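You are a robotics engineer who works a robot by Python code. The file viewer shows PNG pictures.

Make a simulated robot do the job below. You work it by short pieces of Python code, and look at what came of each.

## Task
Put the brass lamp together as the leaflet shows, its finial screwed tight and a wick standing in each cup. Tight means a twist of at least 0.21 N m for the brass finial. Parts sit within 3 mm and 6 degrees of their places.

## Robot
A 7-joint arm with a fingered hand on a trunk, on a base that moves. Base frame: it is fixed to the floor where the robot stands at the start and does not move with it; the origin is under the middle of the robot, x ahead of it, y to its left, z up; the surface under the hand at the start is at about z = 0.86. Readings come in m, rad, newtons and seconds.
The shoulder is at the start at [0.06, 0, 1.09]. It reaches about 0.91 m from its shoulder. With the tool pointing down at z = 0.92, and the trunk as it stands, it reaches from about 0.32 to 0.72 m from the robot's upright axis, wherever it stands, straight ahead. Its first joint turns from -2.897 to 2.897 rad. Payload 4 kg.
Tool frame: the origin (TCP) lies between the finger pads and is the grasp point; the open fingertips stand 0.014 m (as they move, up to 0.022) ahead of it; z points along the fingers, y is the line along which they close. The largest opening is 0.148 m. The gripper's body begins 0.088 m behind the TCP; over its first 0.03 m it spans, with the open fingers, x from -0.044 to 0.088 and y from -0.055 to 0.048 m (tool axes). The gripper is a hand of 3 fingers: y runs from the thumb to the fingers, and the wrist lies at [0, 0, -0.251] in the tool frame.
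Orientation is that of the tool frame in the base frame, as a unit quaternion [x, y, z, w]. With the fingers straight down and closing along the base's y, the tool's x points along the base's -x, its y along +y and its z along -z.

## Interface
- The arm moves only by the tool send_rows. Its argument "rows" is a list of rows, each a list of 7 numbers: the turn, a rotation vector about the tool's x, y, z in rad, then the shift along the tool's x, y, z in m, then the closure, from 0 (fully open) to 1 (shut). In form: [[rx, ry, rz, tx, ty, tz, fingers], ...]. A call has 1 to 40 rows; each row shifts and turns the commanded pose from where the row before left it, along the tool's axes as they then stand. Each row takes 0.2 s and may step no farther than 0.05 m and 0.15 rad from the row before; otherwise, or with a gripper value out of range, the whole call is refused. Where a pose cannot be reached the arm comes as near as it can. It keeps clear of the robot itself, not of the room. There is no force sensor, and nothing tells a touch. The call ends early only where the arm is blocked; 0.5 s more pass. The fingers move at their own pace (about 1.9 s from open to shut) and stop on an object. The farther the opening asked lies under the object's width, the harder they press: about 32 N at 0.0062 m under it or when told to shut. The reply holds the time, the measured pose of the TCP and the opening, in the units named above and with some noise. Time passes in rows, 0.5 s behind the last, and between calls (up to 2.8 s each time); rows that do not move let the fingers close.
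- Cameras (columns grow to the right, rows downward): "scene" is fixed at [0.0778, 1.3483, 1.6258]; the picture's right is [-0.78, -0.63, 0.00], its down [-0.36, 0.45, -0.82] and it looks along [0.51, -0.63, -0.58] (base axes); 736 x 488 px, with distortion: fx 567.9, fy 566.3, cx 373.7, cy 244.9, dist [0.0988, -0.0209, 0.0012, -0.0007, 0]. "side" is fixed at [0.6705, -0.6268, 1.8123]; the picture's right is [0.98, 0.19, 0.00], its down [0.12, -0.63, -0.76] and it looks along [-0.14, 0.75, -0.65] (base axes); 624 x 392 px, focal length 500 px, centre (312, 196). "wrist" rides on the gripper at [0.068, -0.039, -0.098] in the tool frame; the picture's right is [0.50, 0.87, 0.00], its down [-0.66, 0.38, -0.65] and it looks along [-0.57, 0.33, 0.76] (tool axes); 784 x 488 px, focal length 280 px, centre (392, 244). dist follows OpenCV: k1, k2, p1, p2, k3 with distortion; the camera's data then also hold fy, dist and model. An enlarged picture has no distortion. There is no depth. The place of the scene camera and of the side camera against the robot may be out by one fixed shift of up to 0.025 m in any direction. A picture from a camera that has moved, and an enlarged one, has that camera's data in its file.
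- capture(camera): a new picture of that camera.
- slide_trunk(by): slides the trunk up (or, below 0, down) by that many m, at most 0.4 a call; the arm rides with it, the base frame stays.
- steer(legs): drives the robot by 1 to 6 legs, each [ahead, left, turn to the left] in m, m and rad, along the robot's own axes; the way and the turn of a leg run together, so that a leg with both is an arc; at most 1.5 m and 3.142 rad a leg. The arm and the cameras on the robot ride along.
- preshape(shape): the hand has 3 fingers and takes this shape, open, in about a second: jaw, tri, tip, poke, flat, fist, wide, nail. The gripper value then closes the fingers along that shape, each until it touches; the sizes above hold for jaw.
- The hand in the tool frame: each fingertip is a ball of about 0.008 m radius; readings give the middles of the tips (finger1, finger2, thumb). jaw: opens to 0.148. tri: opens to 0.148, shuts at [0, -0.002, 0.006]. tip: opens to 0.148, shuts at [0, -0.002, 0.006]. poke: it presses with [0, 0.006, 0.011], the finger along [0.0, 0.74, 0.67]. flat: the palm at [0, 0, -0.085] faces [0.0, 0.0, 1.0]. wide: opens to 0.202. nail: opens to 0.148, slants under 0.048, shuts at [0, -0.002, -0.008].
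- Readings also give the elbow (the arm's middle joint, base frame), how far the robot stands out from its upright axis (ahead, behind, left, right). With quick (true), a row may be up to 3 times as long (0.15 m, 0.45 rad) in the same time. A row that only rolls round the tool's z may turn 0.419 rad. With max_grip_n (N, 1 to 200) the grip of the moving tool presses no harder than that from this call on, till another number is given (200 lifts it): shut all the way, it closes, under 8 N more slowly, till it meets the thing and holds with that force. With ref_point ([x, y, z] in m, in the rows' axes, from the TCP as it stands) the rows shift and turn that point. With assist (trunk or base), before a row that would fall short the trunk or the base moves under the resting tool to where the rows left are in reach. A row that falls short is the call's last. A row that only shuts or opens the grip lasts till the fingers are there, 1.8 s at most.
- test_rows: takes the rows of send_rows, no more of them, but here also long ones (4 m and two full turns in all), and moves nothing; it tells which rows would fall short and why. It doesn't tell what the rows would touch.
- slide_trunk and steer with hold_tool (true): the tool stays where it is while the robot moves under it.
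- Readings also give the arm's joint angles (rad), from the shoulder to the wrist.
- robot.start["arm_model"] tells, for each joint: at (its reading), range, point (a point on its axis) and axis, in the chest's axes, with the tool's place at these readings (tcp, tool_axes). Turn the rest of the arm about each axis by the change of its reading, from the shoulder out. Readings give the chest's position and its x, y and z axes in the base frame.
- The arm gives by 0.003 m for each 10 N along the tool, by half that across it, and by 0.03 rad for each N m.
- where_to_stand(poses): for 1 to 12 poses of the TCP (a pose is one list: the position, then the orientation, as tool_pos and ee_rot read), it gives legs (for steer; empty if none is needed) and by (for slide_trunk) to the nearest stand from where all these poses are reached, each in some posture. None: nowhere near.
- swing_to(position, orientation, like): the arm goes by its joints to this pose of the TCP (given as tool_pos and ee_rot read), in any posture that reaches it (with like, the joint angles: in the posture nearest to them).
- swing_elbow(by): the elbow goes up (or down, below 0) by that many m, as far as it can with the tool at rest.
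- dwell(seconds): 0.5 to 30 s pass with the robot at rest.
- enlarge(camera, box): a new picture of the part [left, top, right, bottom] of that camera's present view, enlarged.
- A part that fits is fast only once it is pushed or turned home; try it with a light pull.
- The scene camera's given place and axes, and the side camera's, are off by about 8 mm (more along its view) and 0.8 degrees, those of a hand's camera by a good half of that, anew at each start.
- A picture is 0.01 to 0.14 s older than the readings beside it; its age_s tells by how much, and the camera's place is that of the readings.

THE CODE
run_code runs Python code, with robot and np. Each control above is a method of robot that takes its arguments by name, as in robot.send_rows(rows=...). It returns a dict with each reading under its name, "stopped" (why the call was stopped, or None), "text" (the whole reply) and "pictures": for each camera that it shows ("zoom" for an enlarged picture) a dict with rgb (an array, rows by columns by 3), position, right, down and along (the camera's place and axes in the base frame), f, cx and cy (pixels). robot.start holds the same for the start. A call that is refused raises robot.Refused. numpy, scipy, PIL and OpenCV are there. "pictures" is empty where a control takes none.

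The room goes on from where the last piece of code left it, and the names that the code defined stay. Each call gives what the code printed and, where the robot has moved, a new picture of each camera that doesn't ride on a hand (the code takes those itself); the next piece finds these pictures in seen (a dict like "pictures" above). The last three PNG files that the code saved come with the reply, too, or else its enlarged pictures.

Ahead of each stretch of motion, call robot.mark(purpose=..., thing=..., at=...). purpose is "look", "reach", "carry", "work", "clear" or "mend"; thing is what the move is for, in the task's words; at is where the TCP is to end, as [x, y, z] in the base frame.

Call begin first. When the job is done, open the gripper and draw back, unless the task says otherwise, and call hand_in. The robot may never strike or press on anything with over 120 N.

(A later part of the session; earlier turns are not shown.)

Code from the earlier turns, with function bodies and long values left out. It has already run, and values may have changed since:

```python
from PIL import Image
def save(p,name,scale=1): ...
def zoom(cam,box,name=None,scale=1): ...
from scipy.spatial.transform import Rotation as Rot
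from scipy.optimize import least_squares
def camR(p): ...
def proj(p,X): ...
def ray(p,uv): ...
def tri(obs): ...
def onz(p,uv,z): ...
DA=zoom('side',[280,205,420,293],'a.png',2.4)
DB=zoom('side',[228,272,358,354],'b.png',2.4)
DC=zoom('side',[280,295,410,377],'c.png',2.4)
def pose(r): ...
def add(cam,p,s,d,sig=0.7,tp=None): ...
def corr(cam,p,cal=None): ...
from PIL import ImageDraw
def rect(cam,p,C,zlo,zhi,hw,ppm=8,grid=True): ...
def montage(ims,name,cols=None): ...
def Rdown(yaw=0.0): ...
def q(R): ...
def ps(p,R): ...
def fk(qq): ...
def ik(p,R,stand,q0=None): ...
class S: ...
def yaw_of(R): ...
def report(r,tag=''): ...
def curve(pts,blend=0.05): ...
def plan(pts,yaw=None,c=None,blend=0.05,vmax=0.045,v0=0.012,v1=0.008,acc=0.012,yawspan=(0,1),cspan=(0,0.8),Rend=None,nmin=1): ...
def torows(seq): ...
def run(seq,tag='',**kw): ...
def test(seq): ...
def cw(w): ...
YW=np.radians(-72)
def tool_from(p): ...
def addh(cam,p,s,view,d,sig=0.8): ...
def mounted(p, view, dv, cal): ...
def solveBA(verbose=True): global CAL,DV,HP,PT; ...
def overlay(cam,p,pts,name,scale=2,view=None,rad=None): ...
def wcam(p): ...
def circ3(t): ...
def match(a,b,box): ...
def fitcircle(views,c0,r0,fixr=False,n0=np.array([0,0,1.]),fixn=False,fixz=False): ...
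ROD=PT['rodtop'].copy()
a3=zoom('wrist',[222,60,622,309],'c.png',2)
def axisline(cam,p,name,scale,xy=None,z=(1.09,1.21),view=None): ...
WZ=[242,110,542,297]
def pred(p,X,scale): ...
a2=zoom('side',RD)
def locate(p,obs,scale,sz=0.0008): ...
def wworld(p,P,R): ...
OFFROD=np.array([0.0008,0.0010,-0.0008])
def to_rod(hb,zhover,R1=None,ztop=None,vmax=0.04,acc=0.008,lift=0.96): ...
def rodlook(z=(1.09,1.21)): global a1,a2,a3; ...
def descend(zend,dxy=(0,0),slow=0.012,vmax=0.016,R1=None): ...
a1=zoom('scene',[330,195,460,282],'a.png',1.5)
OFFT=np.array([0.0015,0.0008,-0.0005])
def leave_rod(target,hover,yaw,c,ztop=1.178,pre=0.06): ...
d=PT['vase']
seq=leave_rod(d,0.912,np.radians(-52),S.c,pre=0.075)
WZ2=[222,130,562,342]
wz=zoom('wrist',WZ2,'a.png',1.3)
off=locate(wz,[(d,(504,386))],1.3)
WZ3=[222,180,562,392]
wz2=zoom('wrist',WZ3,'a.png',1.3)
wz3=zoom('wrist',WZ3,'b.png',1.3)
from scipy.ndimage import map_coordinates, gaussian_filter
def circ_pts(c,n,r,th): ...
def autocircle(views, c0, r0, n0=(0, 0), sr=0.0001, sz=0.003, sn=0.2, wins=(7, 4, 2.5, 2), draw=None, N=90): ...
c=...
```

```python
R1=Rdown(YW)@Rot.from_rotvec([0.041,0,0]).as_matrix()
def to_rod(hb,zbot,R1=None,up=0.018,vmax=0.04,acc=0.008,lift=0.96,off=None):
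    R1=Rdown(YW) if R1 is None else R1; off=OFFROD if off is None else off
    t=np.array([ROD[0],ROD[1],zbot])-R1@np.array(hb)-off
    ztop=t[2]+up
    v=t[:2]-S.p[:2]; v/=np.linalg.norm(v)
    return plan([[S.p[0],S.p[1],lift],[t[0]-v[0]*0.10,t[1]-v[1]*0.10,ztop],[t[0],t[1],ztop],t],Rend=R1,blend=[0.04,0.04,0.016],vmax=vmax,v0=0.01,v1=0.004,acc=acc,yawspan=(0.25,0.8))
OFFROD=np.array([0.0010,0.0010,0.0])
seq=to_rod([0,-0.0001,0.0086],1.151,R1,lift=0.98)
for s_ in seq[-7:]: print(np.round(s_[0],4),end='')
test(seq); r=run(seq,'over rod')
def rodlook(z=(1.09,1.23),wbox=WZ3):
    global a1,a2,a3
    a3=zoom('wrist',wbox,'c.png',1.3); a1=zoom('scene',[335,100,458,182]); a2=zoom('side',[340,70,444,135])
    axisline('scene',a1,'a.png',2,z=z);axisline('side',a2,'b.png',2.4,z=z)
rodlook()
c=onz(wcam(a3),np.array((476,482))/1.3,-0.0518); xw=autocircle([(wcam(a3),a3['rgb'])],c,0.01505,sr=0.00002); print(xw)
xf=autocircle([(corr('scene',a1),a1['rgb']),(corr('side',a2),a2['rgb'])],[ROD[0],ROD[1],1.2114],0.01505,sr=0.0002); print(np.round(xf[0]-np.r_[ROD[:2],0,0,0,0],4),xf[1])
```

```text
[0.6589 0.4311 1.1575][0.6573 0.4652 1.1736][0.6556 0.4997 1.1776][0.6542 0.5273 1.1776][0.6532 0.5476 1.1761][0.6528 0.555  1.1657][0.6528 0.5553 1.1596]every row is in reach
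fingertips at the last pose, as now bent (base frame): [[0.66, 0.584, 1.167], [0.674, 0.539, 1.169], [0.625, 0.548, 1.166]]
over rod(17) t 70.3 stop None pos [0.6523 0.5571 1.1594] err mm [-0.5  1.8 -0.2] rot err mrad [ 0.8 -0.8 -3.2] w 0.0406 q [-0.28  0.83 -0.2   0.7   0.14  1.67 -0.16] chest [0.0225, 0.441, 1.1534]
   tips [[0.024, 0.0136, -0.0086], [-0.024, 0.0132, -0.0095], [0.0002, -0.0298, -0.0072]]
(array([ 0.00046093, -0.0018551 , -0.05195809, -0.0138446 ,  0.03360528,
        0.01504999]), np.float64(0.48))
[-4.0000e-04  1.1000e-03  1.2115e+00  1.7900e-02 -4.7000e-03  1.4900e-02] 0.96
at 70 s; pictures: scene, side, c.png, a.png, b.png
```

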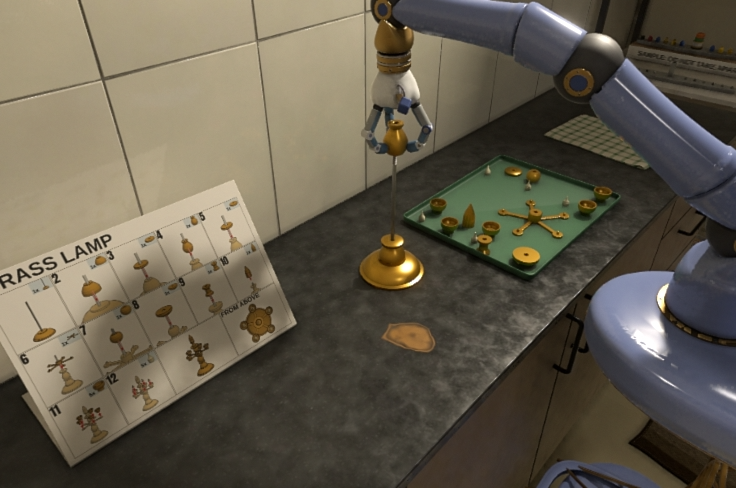

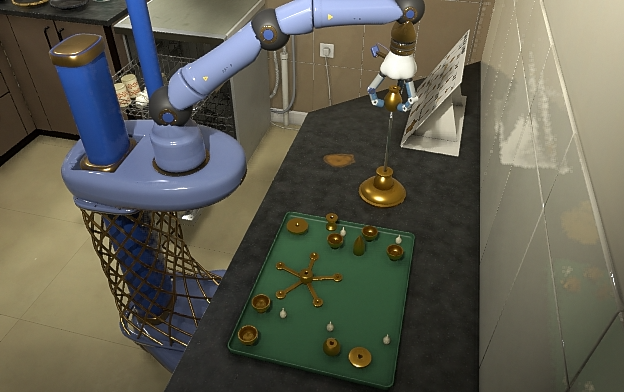

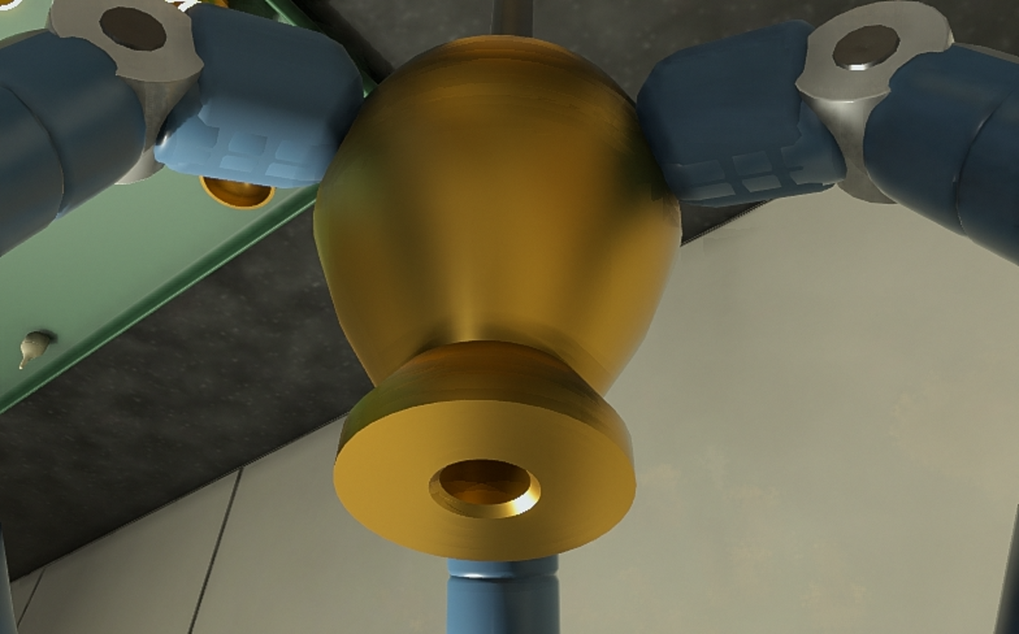

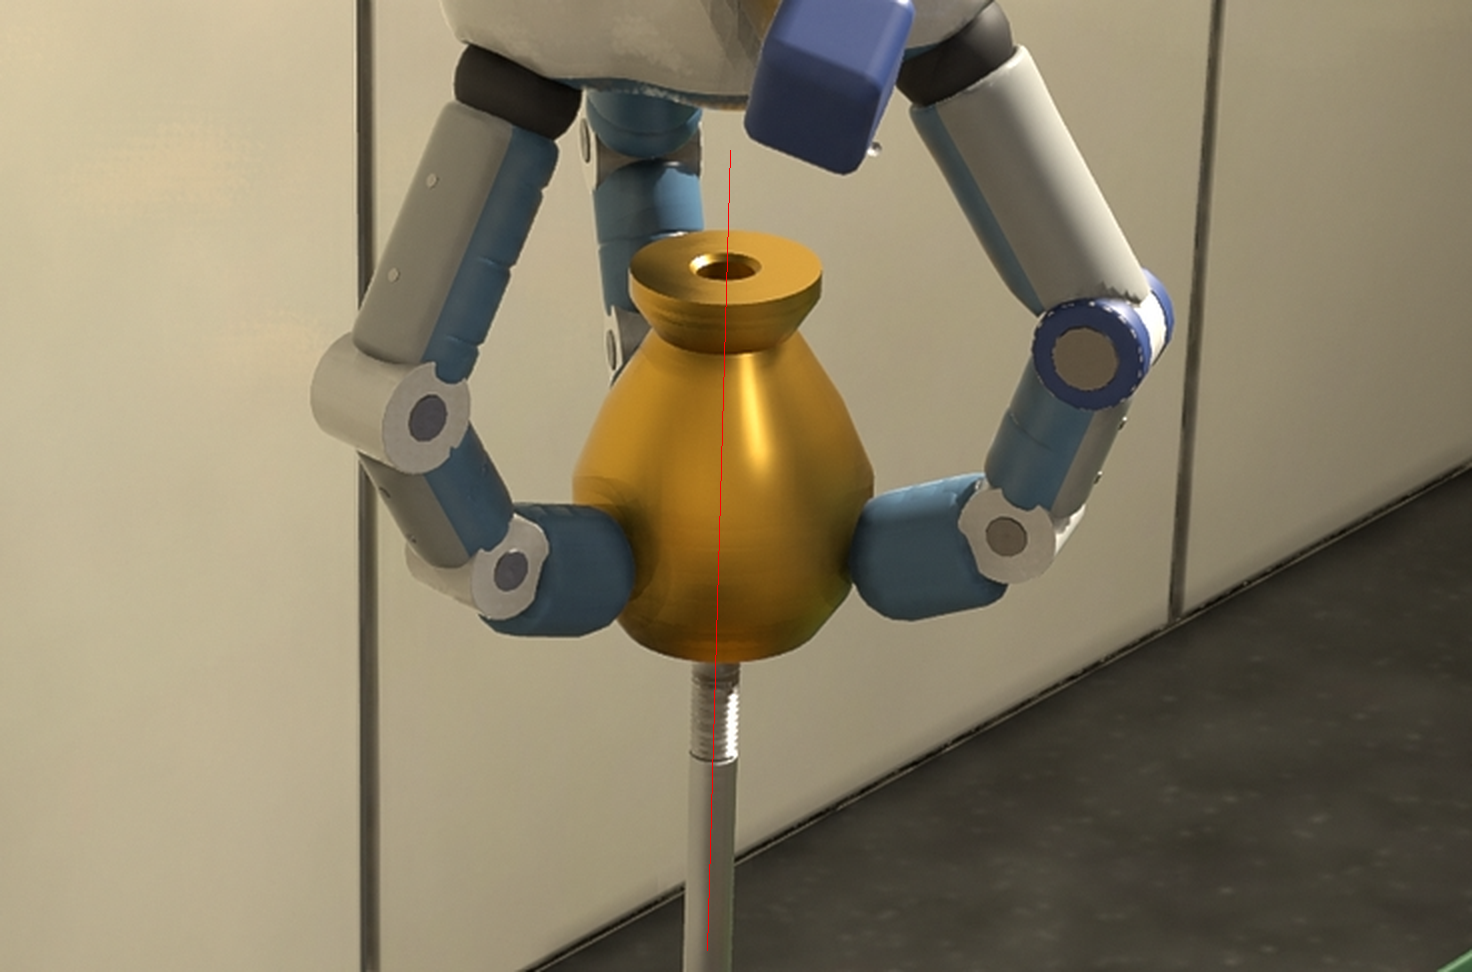

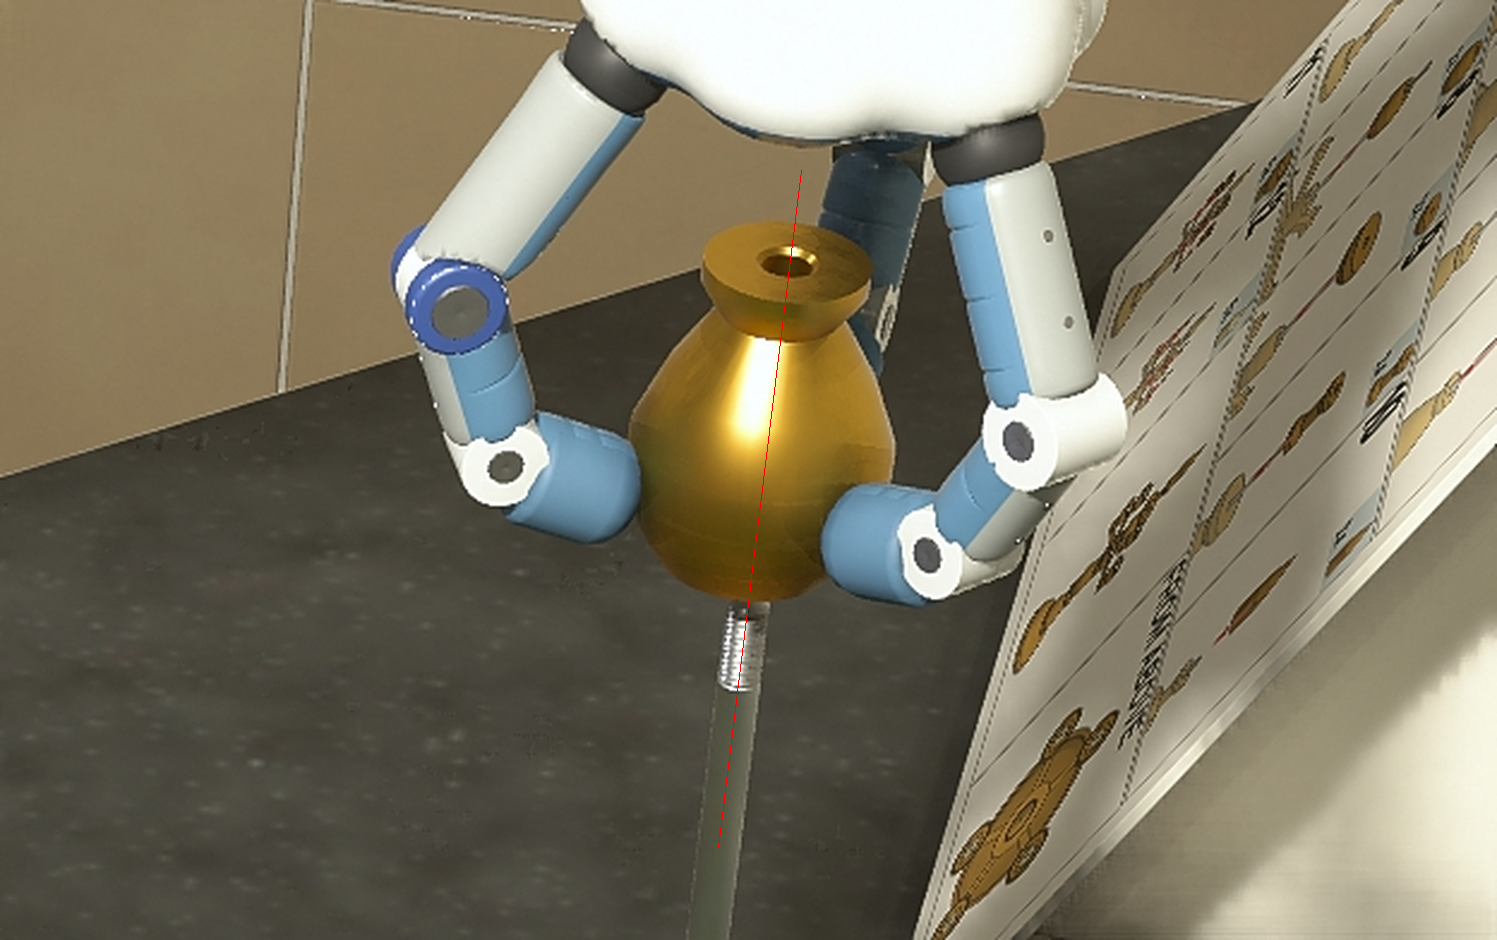

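```python
R1=Rot.from_rotvec([0.002,-0.014,0]).as_matrix()@S.R
p0=S.p+[0.0010,-0.0007,0]
r=run([(p0-[0,0,z],R1,S.c) for z in (0.001,0.004,0.007,0.011,0.016,0.023,0.032)],'enter')
a3b=zoom('wrist',WZ3,'c.png',1.3); a1=zoom('scene',[335,105,458,187]); a2=zoom('side',[340,75,444,140])
print(match(a3,a3b,(320,340,430,410)))
xf=autocircle([(corr('scene',a1),a1['rgb']),(corr('side',a2),a2['rgb'])],[ROD[0],ROD[1],1.1795],0.01505,sr=0.0002); print(np.round(xf[0]-np.r_[ROD[:2],0,0,0,0],4),xf[1])
axisline('scene',a1,'a.png',1.5)
```

```text
enter(7) t 72.2 stop None pos [0.6561 0.5558 1.1277] err mm [2.3 1.2 0.1] rot err mrad [-3.4 -0.  -3.1] w 0.0405 q [-0.29  0.8  -0.2   0.84  0.13  1.54 -0.17] chest [0.0226, 0.441, 1.1534]
   tips [[0.0259, 0.0137, -0.0087], [-0.024, 0.0132, -0.0095], [0.0003, -0.029, -0.0075]]
(9, -4, 0.97)
[1.4000e-03 9.0000e-04 1.1799e+00 1.1300e-02 1.4300e-02 1.4900e-02] 0.97
at 72 s; pictures: scene, side, c.png, a.png
```

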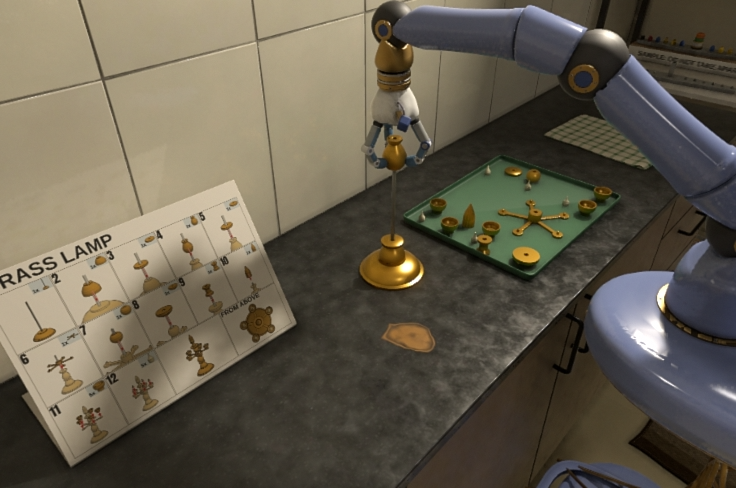

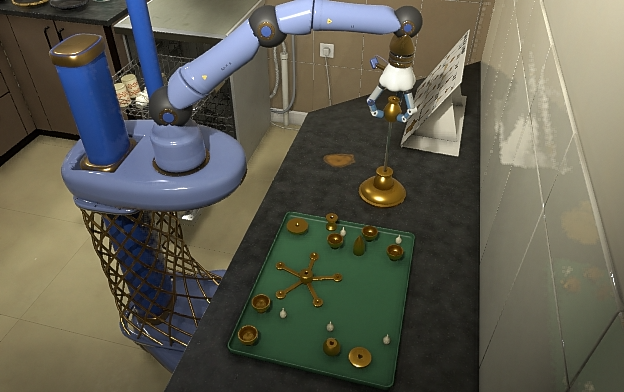

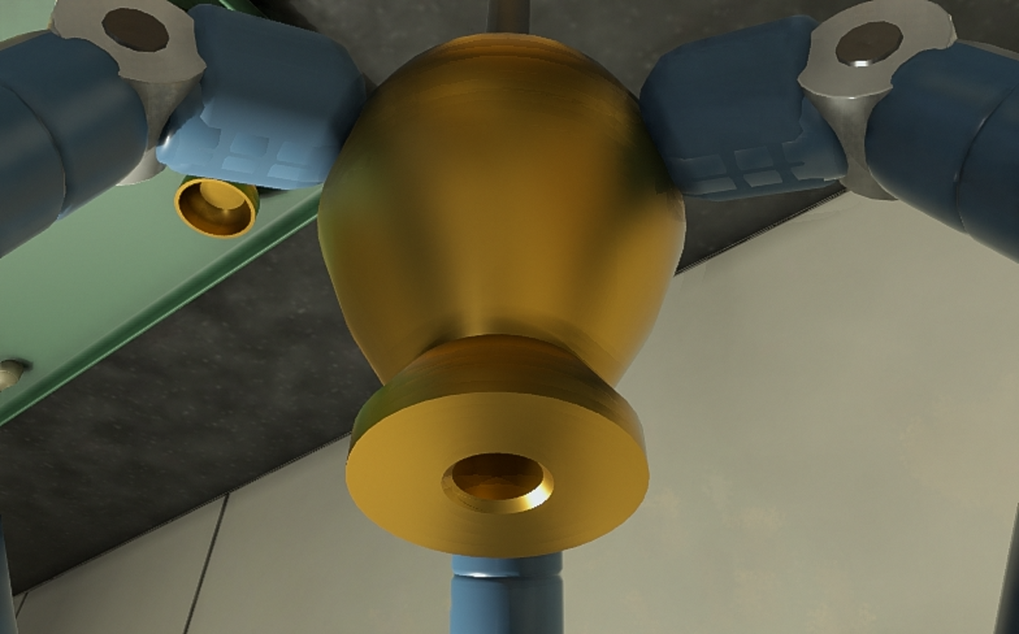

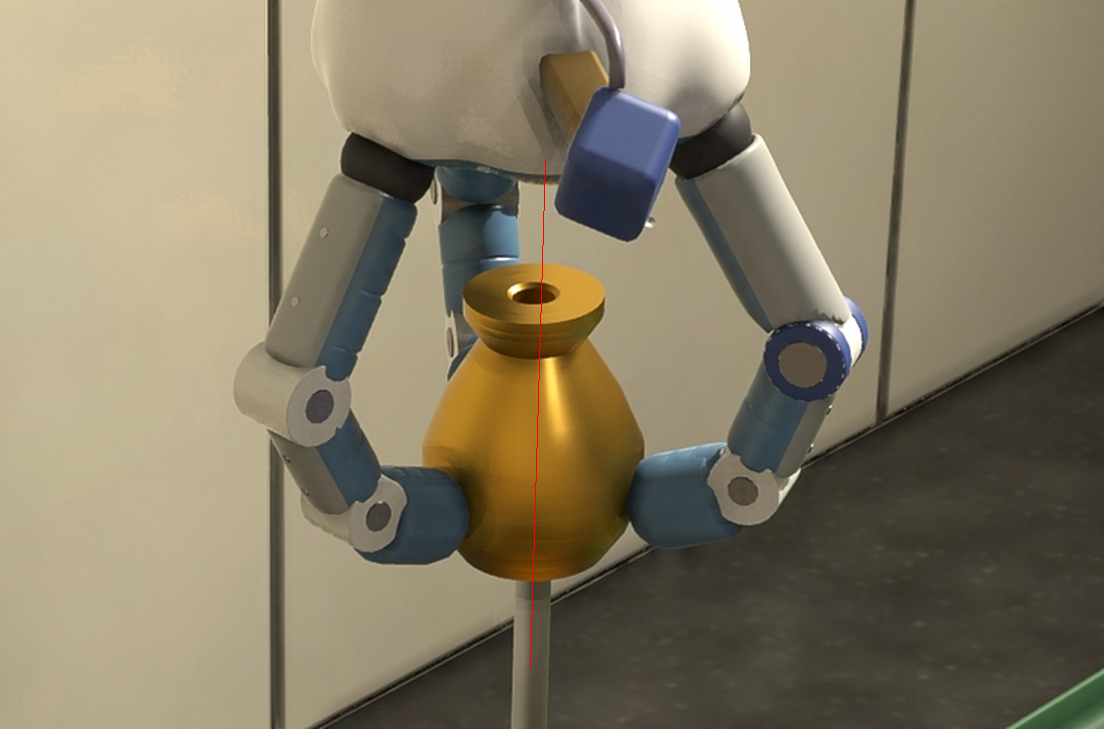

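```python
R1=Rot.from_rotvec([0.006,-0.005,0]).as_matrix()@S.R
r=run(descend(1.069,(-0.0008,-0.0004),slow=0.003,vmax=0.012,R1=R1),'down rod')
a3b=zoom('wrist',WZ3,'c.png',1.3)
if abs(pose(r)[0][2]-S.p[2])<0.003 and r['stopped'] is None:
    robot.mark(purpose='clear',thing='vase (step 4)',at=[0.653,0.556,1.17])
    r=run([(S.p,S.R,cw(0.056))],'release')
a1=zoom('scene',[320,185,480,292],'a.png',1.5)
```

```text
down rod(7) t 74.0 stop None pos [0.654  0.5564 1.0689] err mm [ 1.   2.2 -0.1] rot err mrad [-2.9  0.3 -3.1] w 0.0405 q [-0.3   0.79 -0.19  1.03  0.13  1.34 -0.18] chest [0.0229, 0.4411, 1.1534]
   tips [[0.0243, 0.0148, -0.0092], [-0.024, 0.0132, -0.0095], [0.0003, -0.029, -0.0075]]
release(1) t 75.4 stop None pos [0.6528 0.5555 1.07  ] err mm [-0.2  1.3  1. ] rot err mrad [-2.9  0.3 -3.1] w 0.0554 q [-0.3   0.8  -0.19  1.03  0.13  1.35 -0.18] chest [0.0225, 0.441, 1.1534]
   tips [[0.0303, 0.0172, -0.0033], [-0.031, 0.0176, -0.0036], [-0.0002, -0.0368, -0.0036]]
at 75 s; pictures: scene, side, c.png, a.png
```

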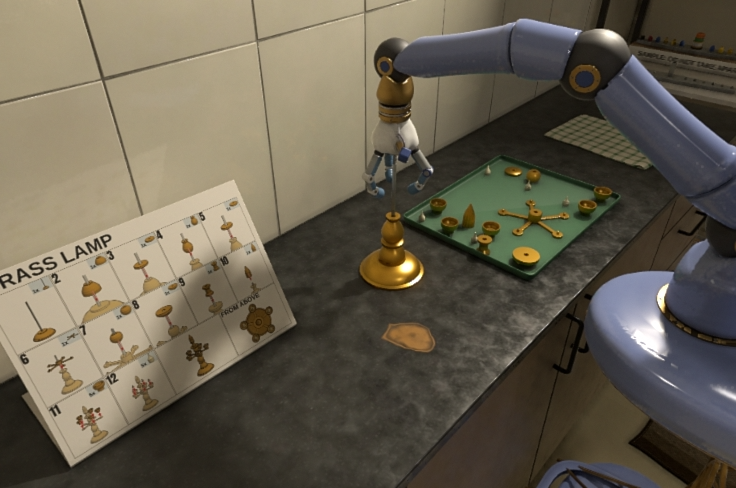

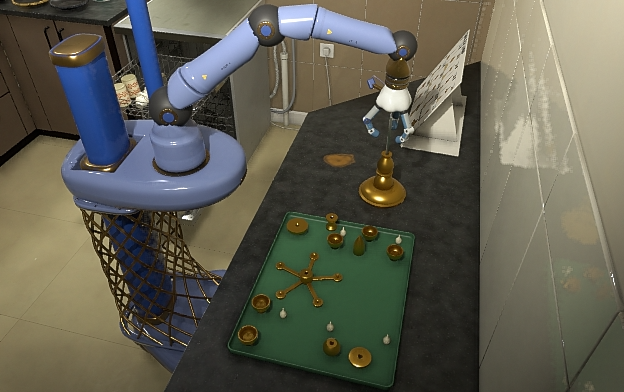

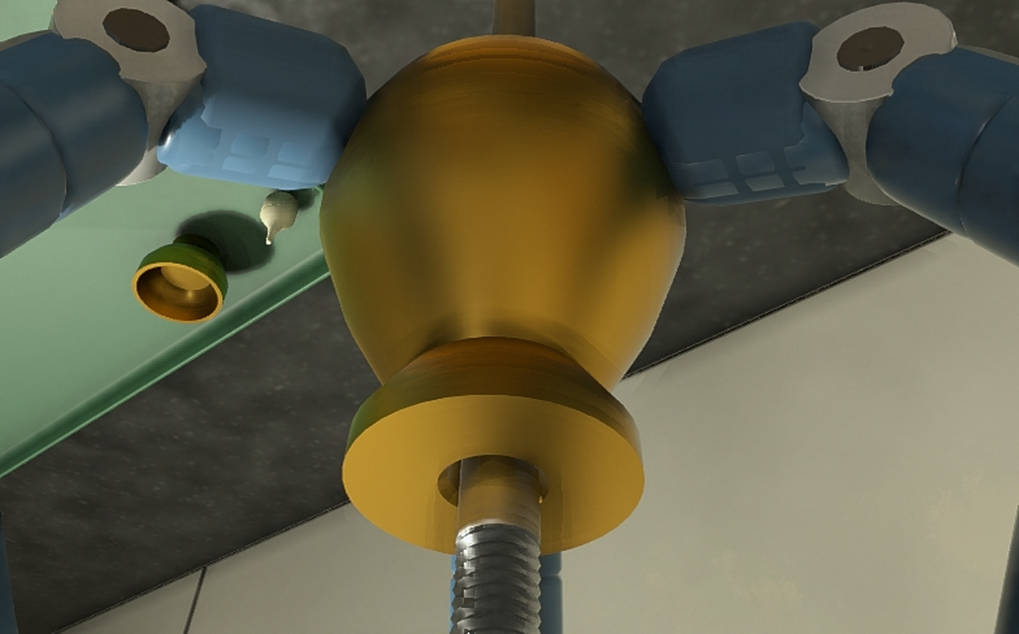

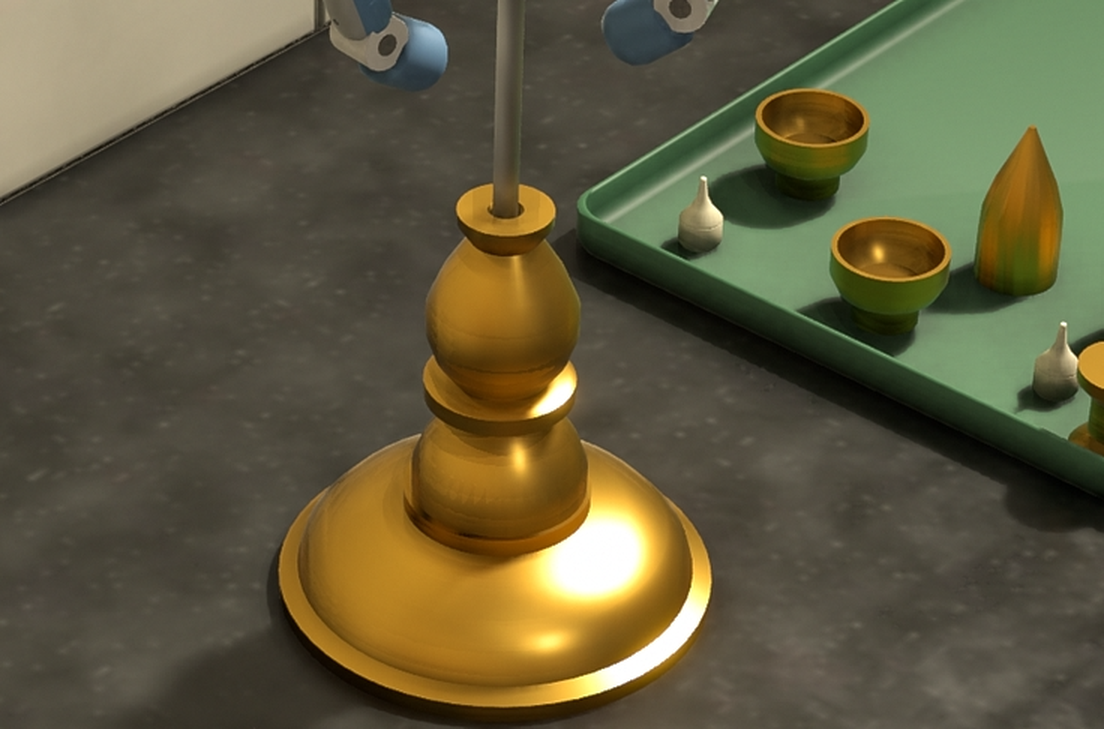

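```python
dc=corr('side',DC); da=corr('side',DA); db=corr('side',DB)
def line(C,uvs,z,s=2.4): return [onz(C,np.array(u)/s,z)[:2] for u in uvs]
WALL=dict(near=line(dc,[(0,757),(770,935)],0.881),far=line(dc,[(1437,0),(1302,935)],0.881),left=line(da,[(130,78),(1390,303)],0.881),front=line(db,[(392,0),(18,815)],0.881))
print({k:np.round(v,4).tolist() for k,v in WALL.items()})
OBJ={'ball':(0.0189,0.897),'ringA':(0.0238,0.877),'finial':(0.0149,0.93),'spool':(0.0159,0.905),'dish':(0.0289,0.886),'hub':(0.0158,0.893)}
for k in 'ABCDE': OBJ['cup'+k]=(0.0209,0.896); OBJ['wick'+k]=(0.008,0.895)
for k in '12345': OBJ['pin'+k]=(0.012,0.881)
def segd(p,a,b):
    t=np.clip((p-a)@(b-a)/((b-a)@(b-a)),0,1); return np.linalg.norm(p-a-t*(b-a))
def clearance(name,yaw,rin,rout,zlow,c=None):
    c=PT[name][:2] if c is None else c; out=[]
    for az in np.radians([150,30,270])+yaw:
        u=np.array([np.cos(az),np.sin(az)]); a,b=c+rin*u,c+rout*u
        for k,(r_,zt) in OBJ.items():
            if k!=name and zt>zlow: out.append((segd(PT[k][:2],a,b)-r_-0.0098,k))
        if zlow<0.881:
            for k,(p,q_) in WALL.items():
                n=np.array([p[1]-q_[1],q_[0]-p[0]]);n/=np.linalg.norm(n); n*=np.sign((c-p)@n); out.append(((b-p)@n-0.0098-0.002,k))
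    m=sorted(out)[:2]; return [(round(float(a)*1000,1),k) for a,k in m]
for y in range(-80,-44,4): print(y,clearance('ringA',np.radians(y),0.033,0.058,0.865))
```

```text
{'near': [[0.4902, -0.0619], [0.6338, -0.0696]], 'far': [[0.7399, 0.1654], [0.7272, -0.0511]], 'left': [[0.4123, 0.3986], [0.7422, 0.3783]], 'front': [[0.3878, 0.1685], [0.3724, -0.0409]]}
-80 [(-10.9, 'ball'), (1.3, 'near')]
-76 [(-6.9, 'ball'), (4.1, 'near')]
-72 [(-2.8, 'ball'), (7.2, 'near')]
-68 [(1.1, 'ball'), (10.4, 'near')]
-64 [(5.0, 'ball'), (12.7, 'far')]
-60 [(8.6, 'ball'), (10.8, 'far')]
-56 [(8.7, 'near'), (9.1, 'far')]
-52 [(5.5, 'near'), (7.7, 'far')]
-48 [(2.6, 'near'), (6.5, 'far')]
at 75 s; pictures: none, as the robot has not moved
```

```python
del OBJ['ringA']
d=PT['ringA']; LEG=np.array([-0.010,-0.18,0])
robot.mark(purpose='reach',thing='ring (step 5)',at=[float(d[0]),float(d[1]),0.866])
t=np.array([d[0],d[1],0.925])-LEG-OFFT
v=t[:2]-S.p[:2]; v/=np.linalg.norm(v)
seq=plan([[S.p[0],S.p[1],1.178],[S.p[0]+v[0]*0.085,S.p[1]+v[1]*0.085,1.174],[t[0],t[1]+0.03,0.97],t],yaw=np.radians(-58),c=cw(0.052),blend=[0.02,0.04,0.03],vmax=0.045,v0=0.012,v1=0.010,acc=0.010,yawspan=(0.3,0.85),cspan=(0.4,0.41))
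test(seq); r=run(seq,'toward tray')
def drive(leg):
    c0=np.array(S.last['chest position']); h0=np.arctan2(S.last['chest axes'][0][1],S.last['chest axes'][0][0])
    r=robot.steer(legs=[[float(v) for v in leg]]); c1=np.array(r['chest position']); h1_=np.arctan2(r['chest axes'][0][1],r['chest axes'][0][0])
    Rz=Rot.from_euler('z',h1_-h0).as_matrix(); z=S.p[2]; S.p=c1+Rz@(S.p-c0); S.p[2]=z; S.R=Rz@S.R
    print('moved',np.round(c1-c0,4),round(h1_-h0,4),r['robot x, y, heading']); report(r,'drive'); return r
r=drive(LEG)
wz=zoom('wrist',[192,90,592,339],'a.png',1.5); print([pred(wz,PT[k],1.5) for k in('ringA','ball','wickC')])
```

```text
every row is in reach
fingertips at the last pose, as now bent (base frame): [[0.664, 0.201, 0.929], [0.697, 0.149, 0.93], [0.634, 0.146, 0.93]]
toward tray(16) t 79.0 stop None pos [0.6641 0.167  0.9263] err mm [0.8 3.  0.8] rot err mrad [ 0.  -0.  -2.7] w 0.0514 q [ 0.39  1.18 -0.16  0.73  0.15  1.24 -1.05] chest [0.0226, 0.4408, 1.154]
   tips [[0.0284, 0.0169, -0.0059], [-0.0295, 0.0172, -0.0054], [-0.0003, -0.0342, -0.0067]]
moved [-0.0087 -0.1806 -0.0012] -0.0011 [0.0129, 0.2561, 0.002]
drive t 81.0 stop None pos [ 0.6544 -0.0151  0.9261] err mm [0.1 2.2 0.6] rot err mrad [-1.  -1.7 -3.3] w 0.0514 q [ 0.39  1.18 -0.16  0.73  0.15  1.23 -1.05] chest [0.0139, 0.2602, 1.1528]
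   tips [[0.0284, 0.0169, -0.0059], [-0.0295, 0.0172, -0.0054], [-0.0003, -0.0342, -0.0067]]
[array([593.7, 269.3]), array([413.2, -69.6]), array([957.2, 416.9])]
at 81 s; pictures: scene, side, a.png
```

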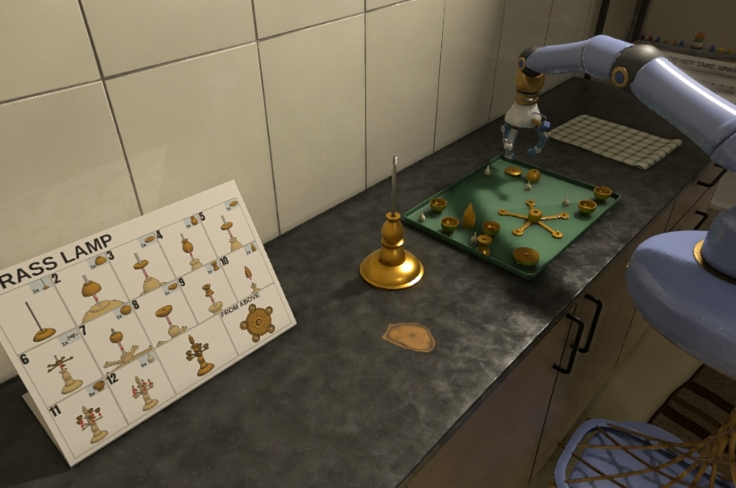

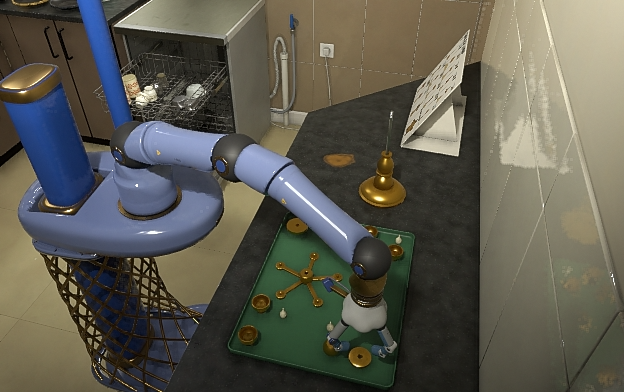

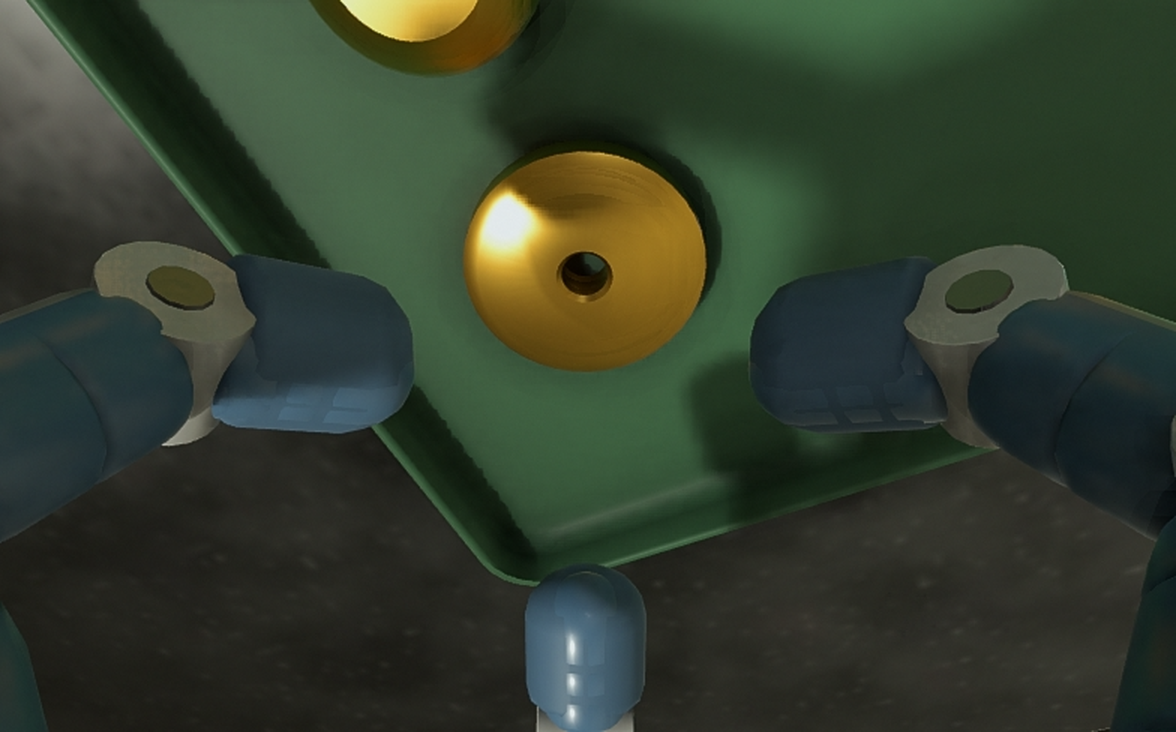

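```python
off=locate(wz,[(d,(584.5,276))],1.5)
r=run(plan([np.array([d[0],d[1],0.895])-off,np.array([d[0],d[1],0.8660])-off],blend=0.005,vmax=0.014,v0=0.008,v1=0.002,acc=0.002),'down',max_grip_n=6)
wz1=zoom('wrist',WZ,'a.png',1.3)
xw=autocircle([(wcam(wz1),wz1['rgb'])],np.array([0,0,-0.0092]),0.0238,sr=0.00002,sz=0.001,sn=0.005,wins=(12,7,4,2)); print(np.round(xw[0],4),xw[1])
if np.hypot(*xw[0][:2])<0.002 and abs(pose(r)[0][2]-S.p[2])<0.0025:
    p0=S.p.copy()
    r=run([(p0-[0,0,0.001],S.R,cw(0.040)),(p0-[0,0,0.0018],S.R,cw(0.040)),(p0-[0,0,0.0018],S.R,cw(0.040))],'close')
    robot.mark(purpose='carry',thing='ring (step 5)',at=[0.653,0.556,1.069])
    r=run([(S.p+[0,0,z],S.R,S.c) for z in (0.004,0.012,0.020)],'lift')
    wz3=zoom('wrist',WZ,'b.png',1.3)
h1=zoom('scene',[465,130,568,198],'c.png',1.5)
```

```text
tool [ 0.6534 -0.0148  0.9264] actual-cmd mm [-0.9  2.5  0.9] prior [-0.6  1.3  1. ] res [ 0.1 -0.1]
down(8) t 82.9 stop None pos [ 0.6572 -0.0137  0.8661] err mm [1.5 4.  1. ] rot err mrad [-1.  -1.7 -3.3] w 0.0515 q [ 0.39  1.29 -0.15  0.7   0.15  1.16 -1.05] chest [0.013, 0.2613, 1.1543]
   tips [[0.0284, 0.0169, -0.0059], [-0.0295, 0.0172, -0.0054], [-0.0003, -0.0342, -0.0067]]
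[-0.0003 -0.0013 -0.0082  0.0018  0.0004  0.0238] 0.94
close(3) t 84.1 stop None pos [ 0.6553 -0.0129  0.8633] err mm [-0.4  4.8  0. ] rot err mrad [-1.7  1.  -3.3] w 0.0429 q [ 0.39  1.29 -0.15  0.71  0.15  1.15 -1.05] chest [0.0132, 0.2612, 1.1542]
   tips [[0.0248, 0.014, -0.0086], [-0.0251, 0.0138, -0.0101], [-0.0005, -0.0302, -0.0079]]
lift(3) t 85.2 stop None pos [ 0.6558 -0.0149  0.8814] err mm [ 0.1  2.8 -1.9] rot err mrad [-1.  -1.7 -3.3] w 0.0427 q [ 0.39  1.25 -0.15  0.72  0.15  1.18 -1.05] chest [0.0134, 0.2612, 1.1542]
   tips [[0.0248, 0.014, -0.0086], [-0.0251, 0.0138, -0.0101], [-0.0005, -0.0302, -0.0079]]
at 85 s; pictures: scene, side, a.png, b.png, c.png
```

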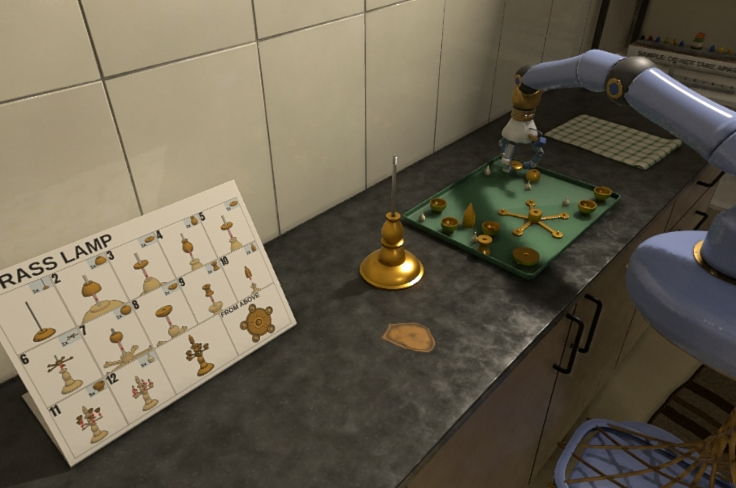

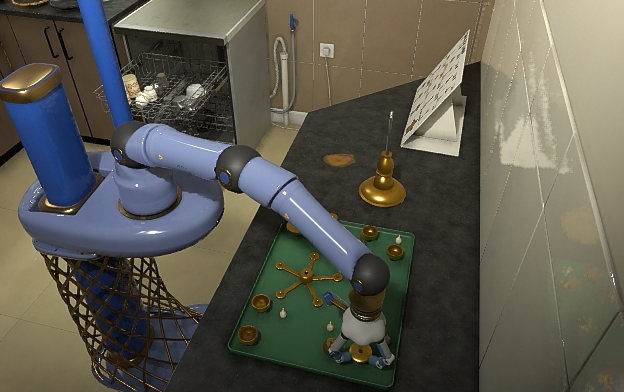

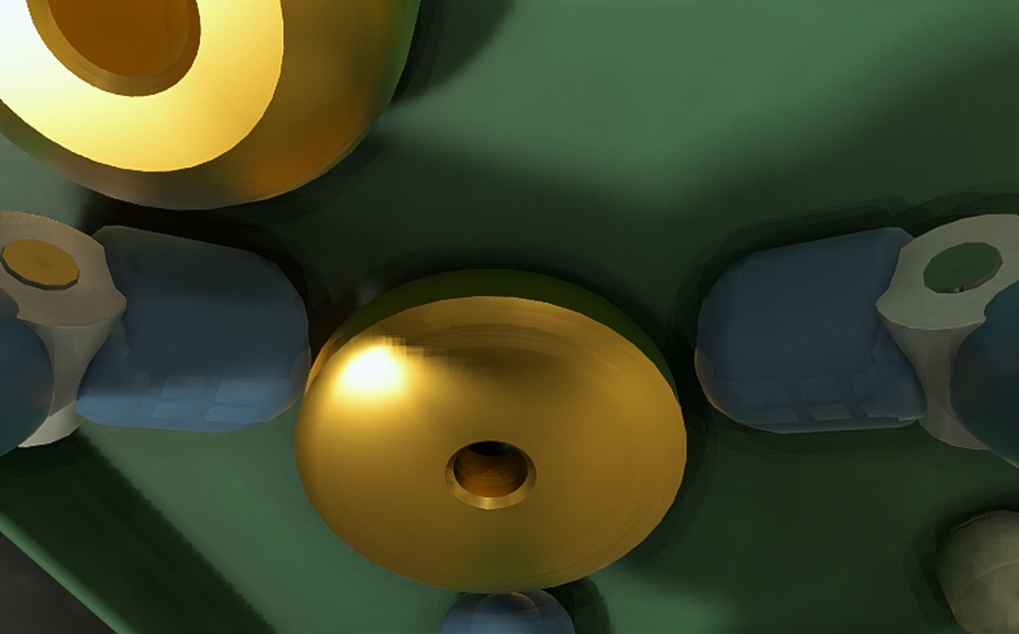

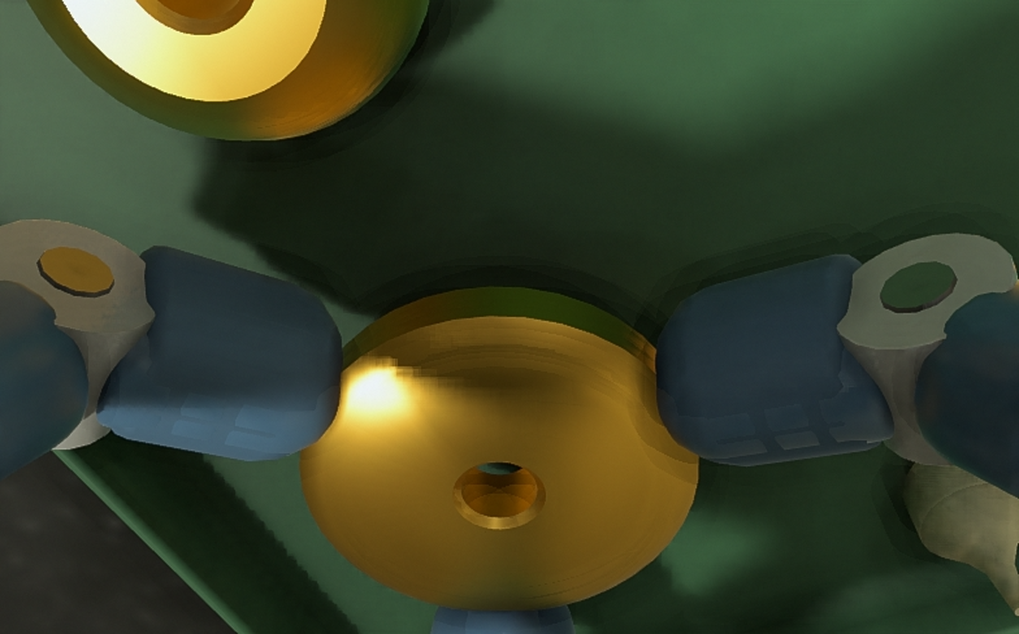

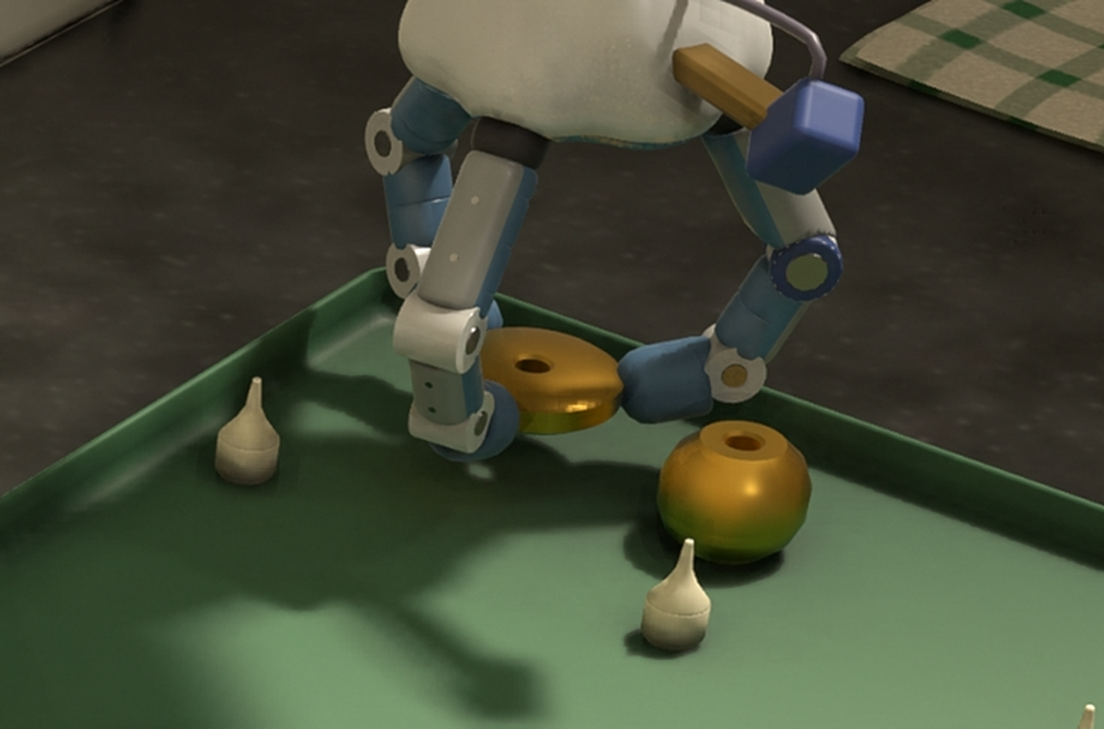

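```python
S.p=S.p+np.array([0.0002,0.0028,0.0])
hb=onz(wcam(wz3),np.array((499.5,495))/1.3,-0.0122); print(hb)
LEG=np.array([0.008,0.14,0])
t=np.array([ROD[0]-0.004,ROD[1]-0.03,1.168])-LEG
seq=plan([[S.p[0],S.p[1],0.95],[t[0],t[1]-0.06,1.165],t],yaw=YW,blend=0.04,vmax=0.04,v0=0.01,v1=0.008,acc=0.008,yawspan=(0.25,0.85))
test(seq); r=run(seq,'raise')
r=drive(LEG)
e=pose(r)[0]-S.p
a1=zoom('scene',[335,100,458,182]); a2=zoom('side',[340,70,444,135])
wz4=zoom('wrist',WZ,'c.png',1.3)
c0=S.p+e+S.R@hb
xf=autocircle([(corr('scene',a1),a1['rgb']),(corr('side',a2),a2['rgb'])],c0,0.0055,sr=0.0003,wins=(9,6,4,2.5,2),draw='a.png',sn=0.01); print(np.round(xf[0],4),xf[1],c0)
```

```text
[-0.00089793  0.00030269 -0.0122    ]
every row is in reach
fingertips at the last pose, as now bent (base frame): [[0.648, 0.415, 1.176], [0.663, 0.367, 1.176], [0.613, 0.378, 1.175]]
raise(17) t 89.8 stop None pos [0.6422 0.3864 1.1659] err mm [ 0.8  0.2 -2.1] rot err mrad [-6.   1.9 -3.2] w 0.0422 q [-0.28  0.78 -0.15  0.76  0.1   1.61 -0.14] chest [0.0133, 0.2614, 1.1542]
   tips [[0.0251, 0.0153, -0.0077], [-0.0251, 0.0138, -0.0101], [0.0001, -0.0291, -0.0092]]
moved [0.0073 0.1386 0.0005] -0.0021 [0.0243, 0.4021, -0.003]
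drive t 91.3 stop None pos [0.6497 0.5225 1.1664] err mm [ 0.8 -0.9 -1.6] rot err mrad [-6.   1.9 -2.7] w 0.0425 q [-0.28  0.78 -0.15  0.77  0.1   1.61 -0.14] chest [0.0206, 0.4, 1.1547]
   tips [[0.0251, 0.0145, -0.0092], [-0.0251, 0.0138, -0.0101], [0.0006, -0.0296, -0.0083]]
[ 6.5010e-01  5.2200e-01  1.1781e+00  2.4100e-02 -8.0000e-04  4.3000e-03] 0.81 [0.65026375 0.52173837 1.1786    ]
at 91 s; pictures: scene, side, c.png, a.png
```

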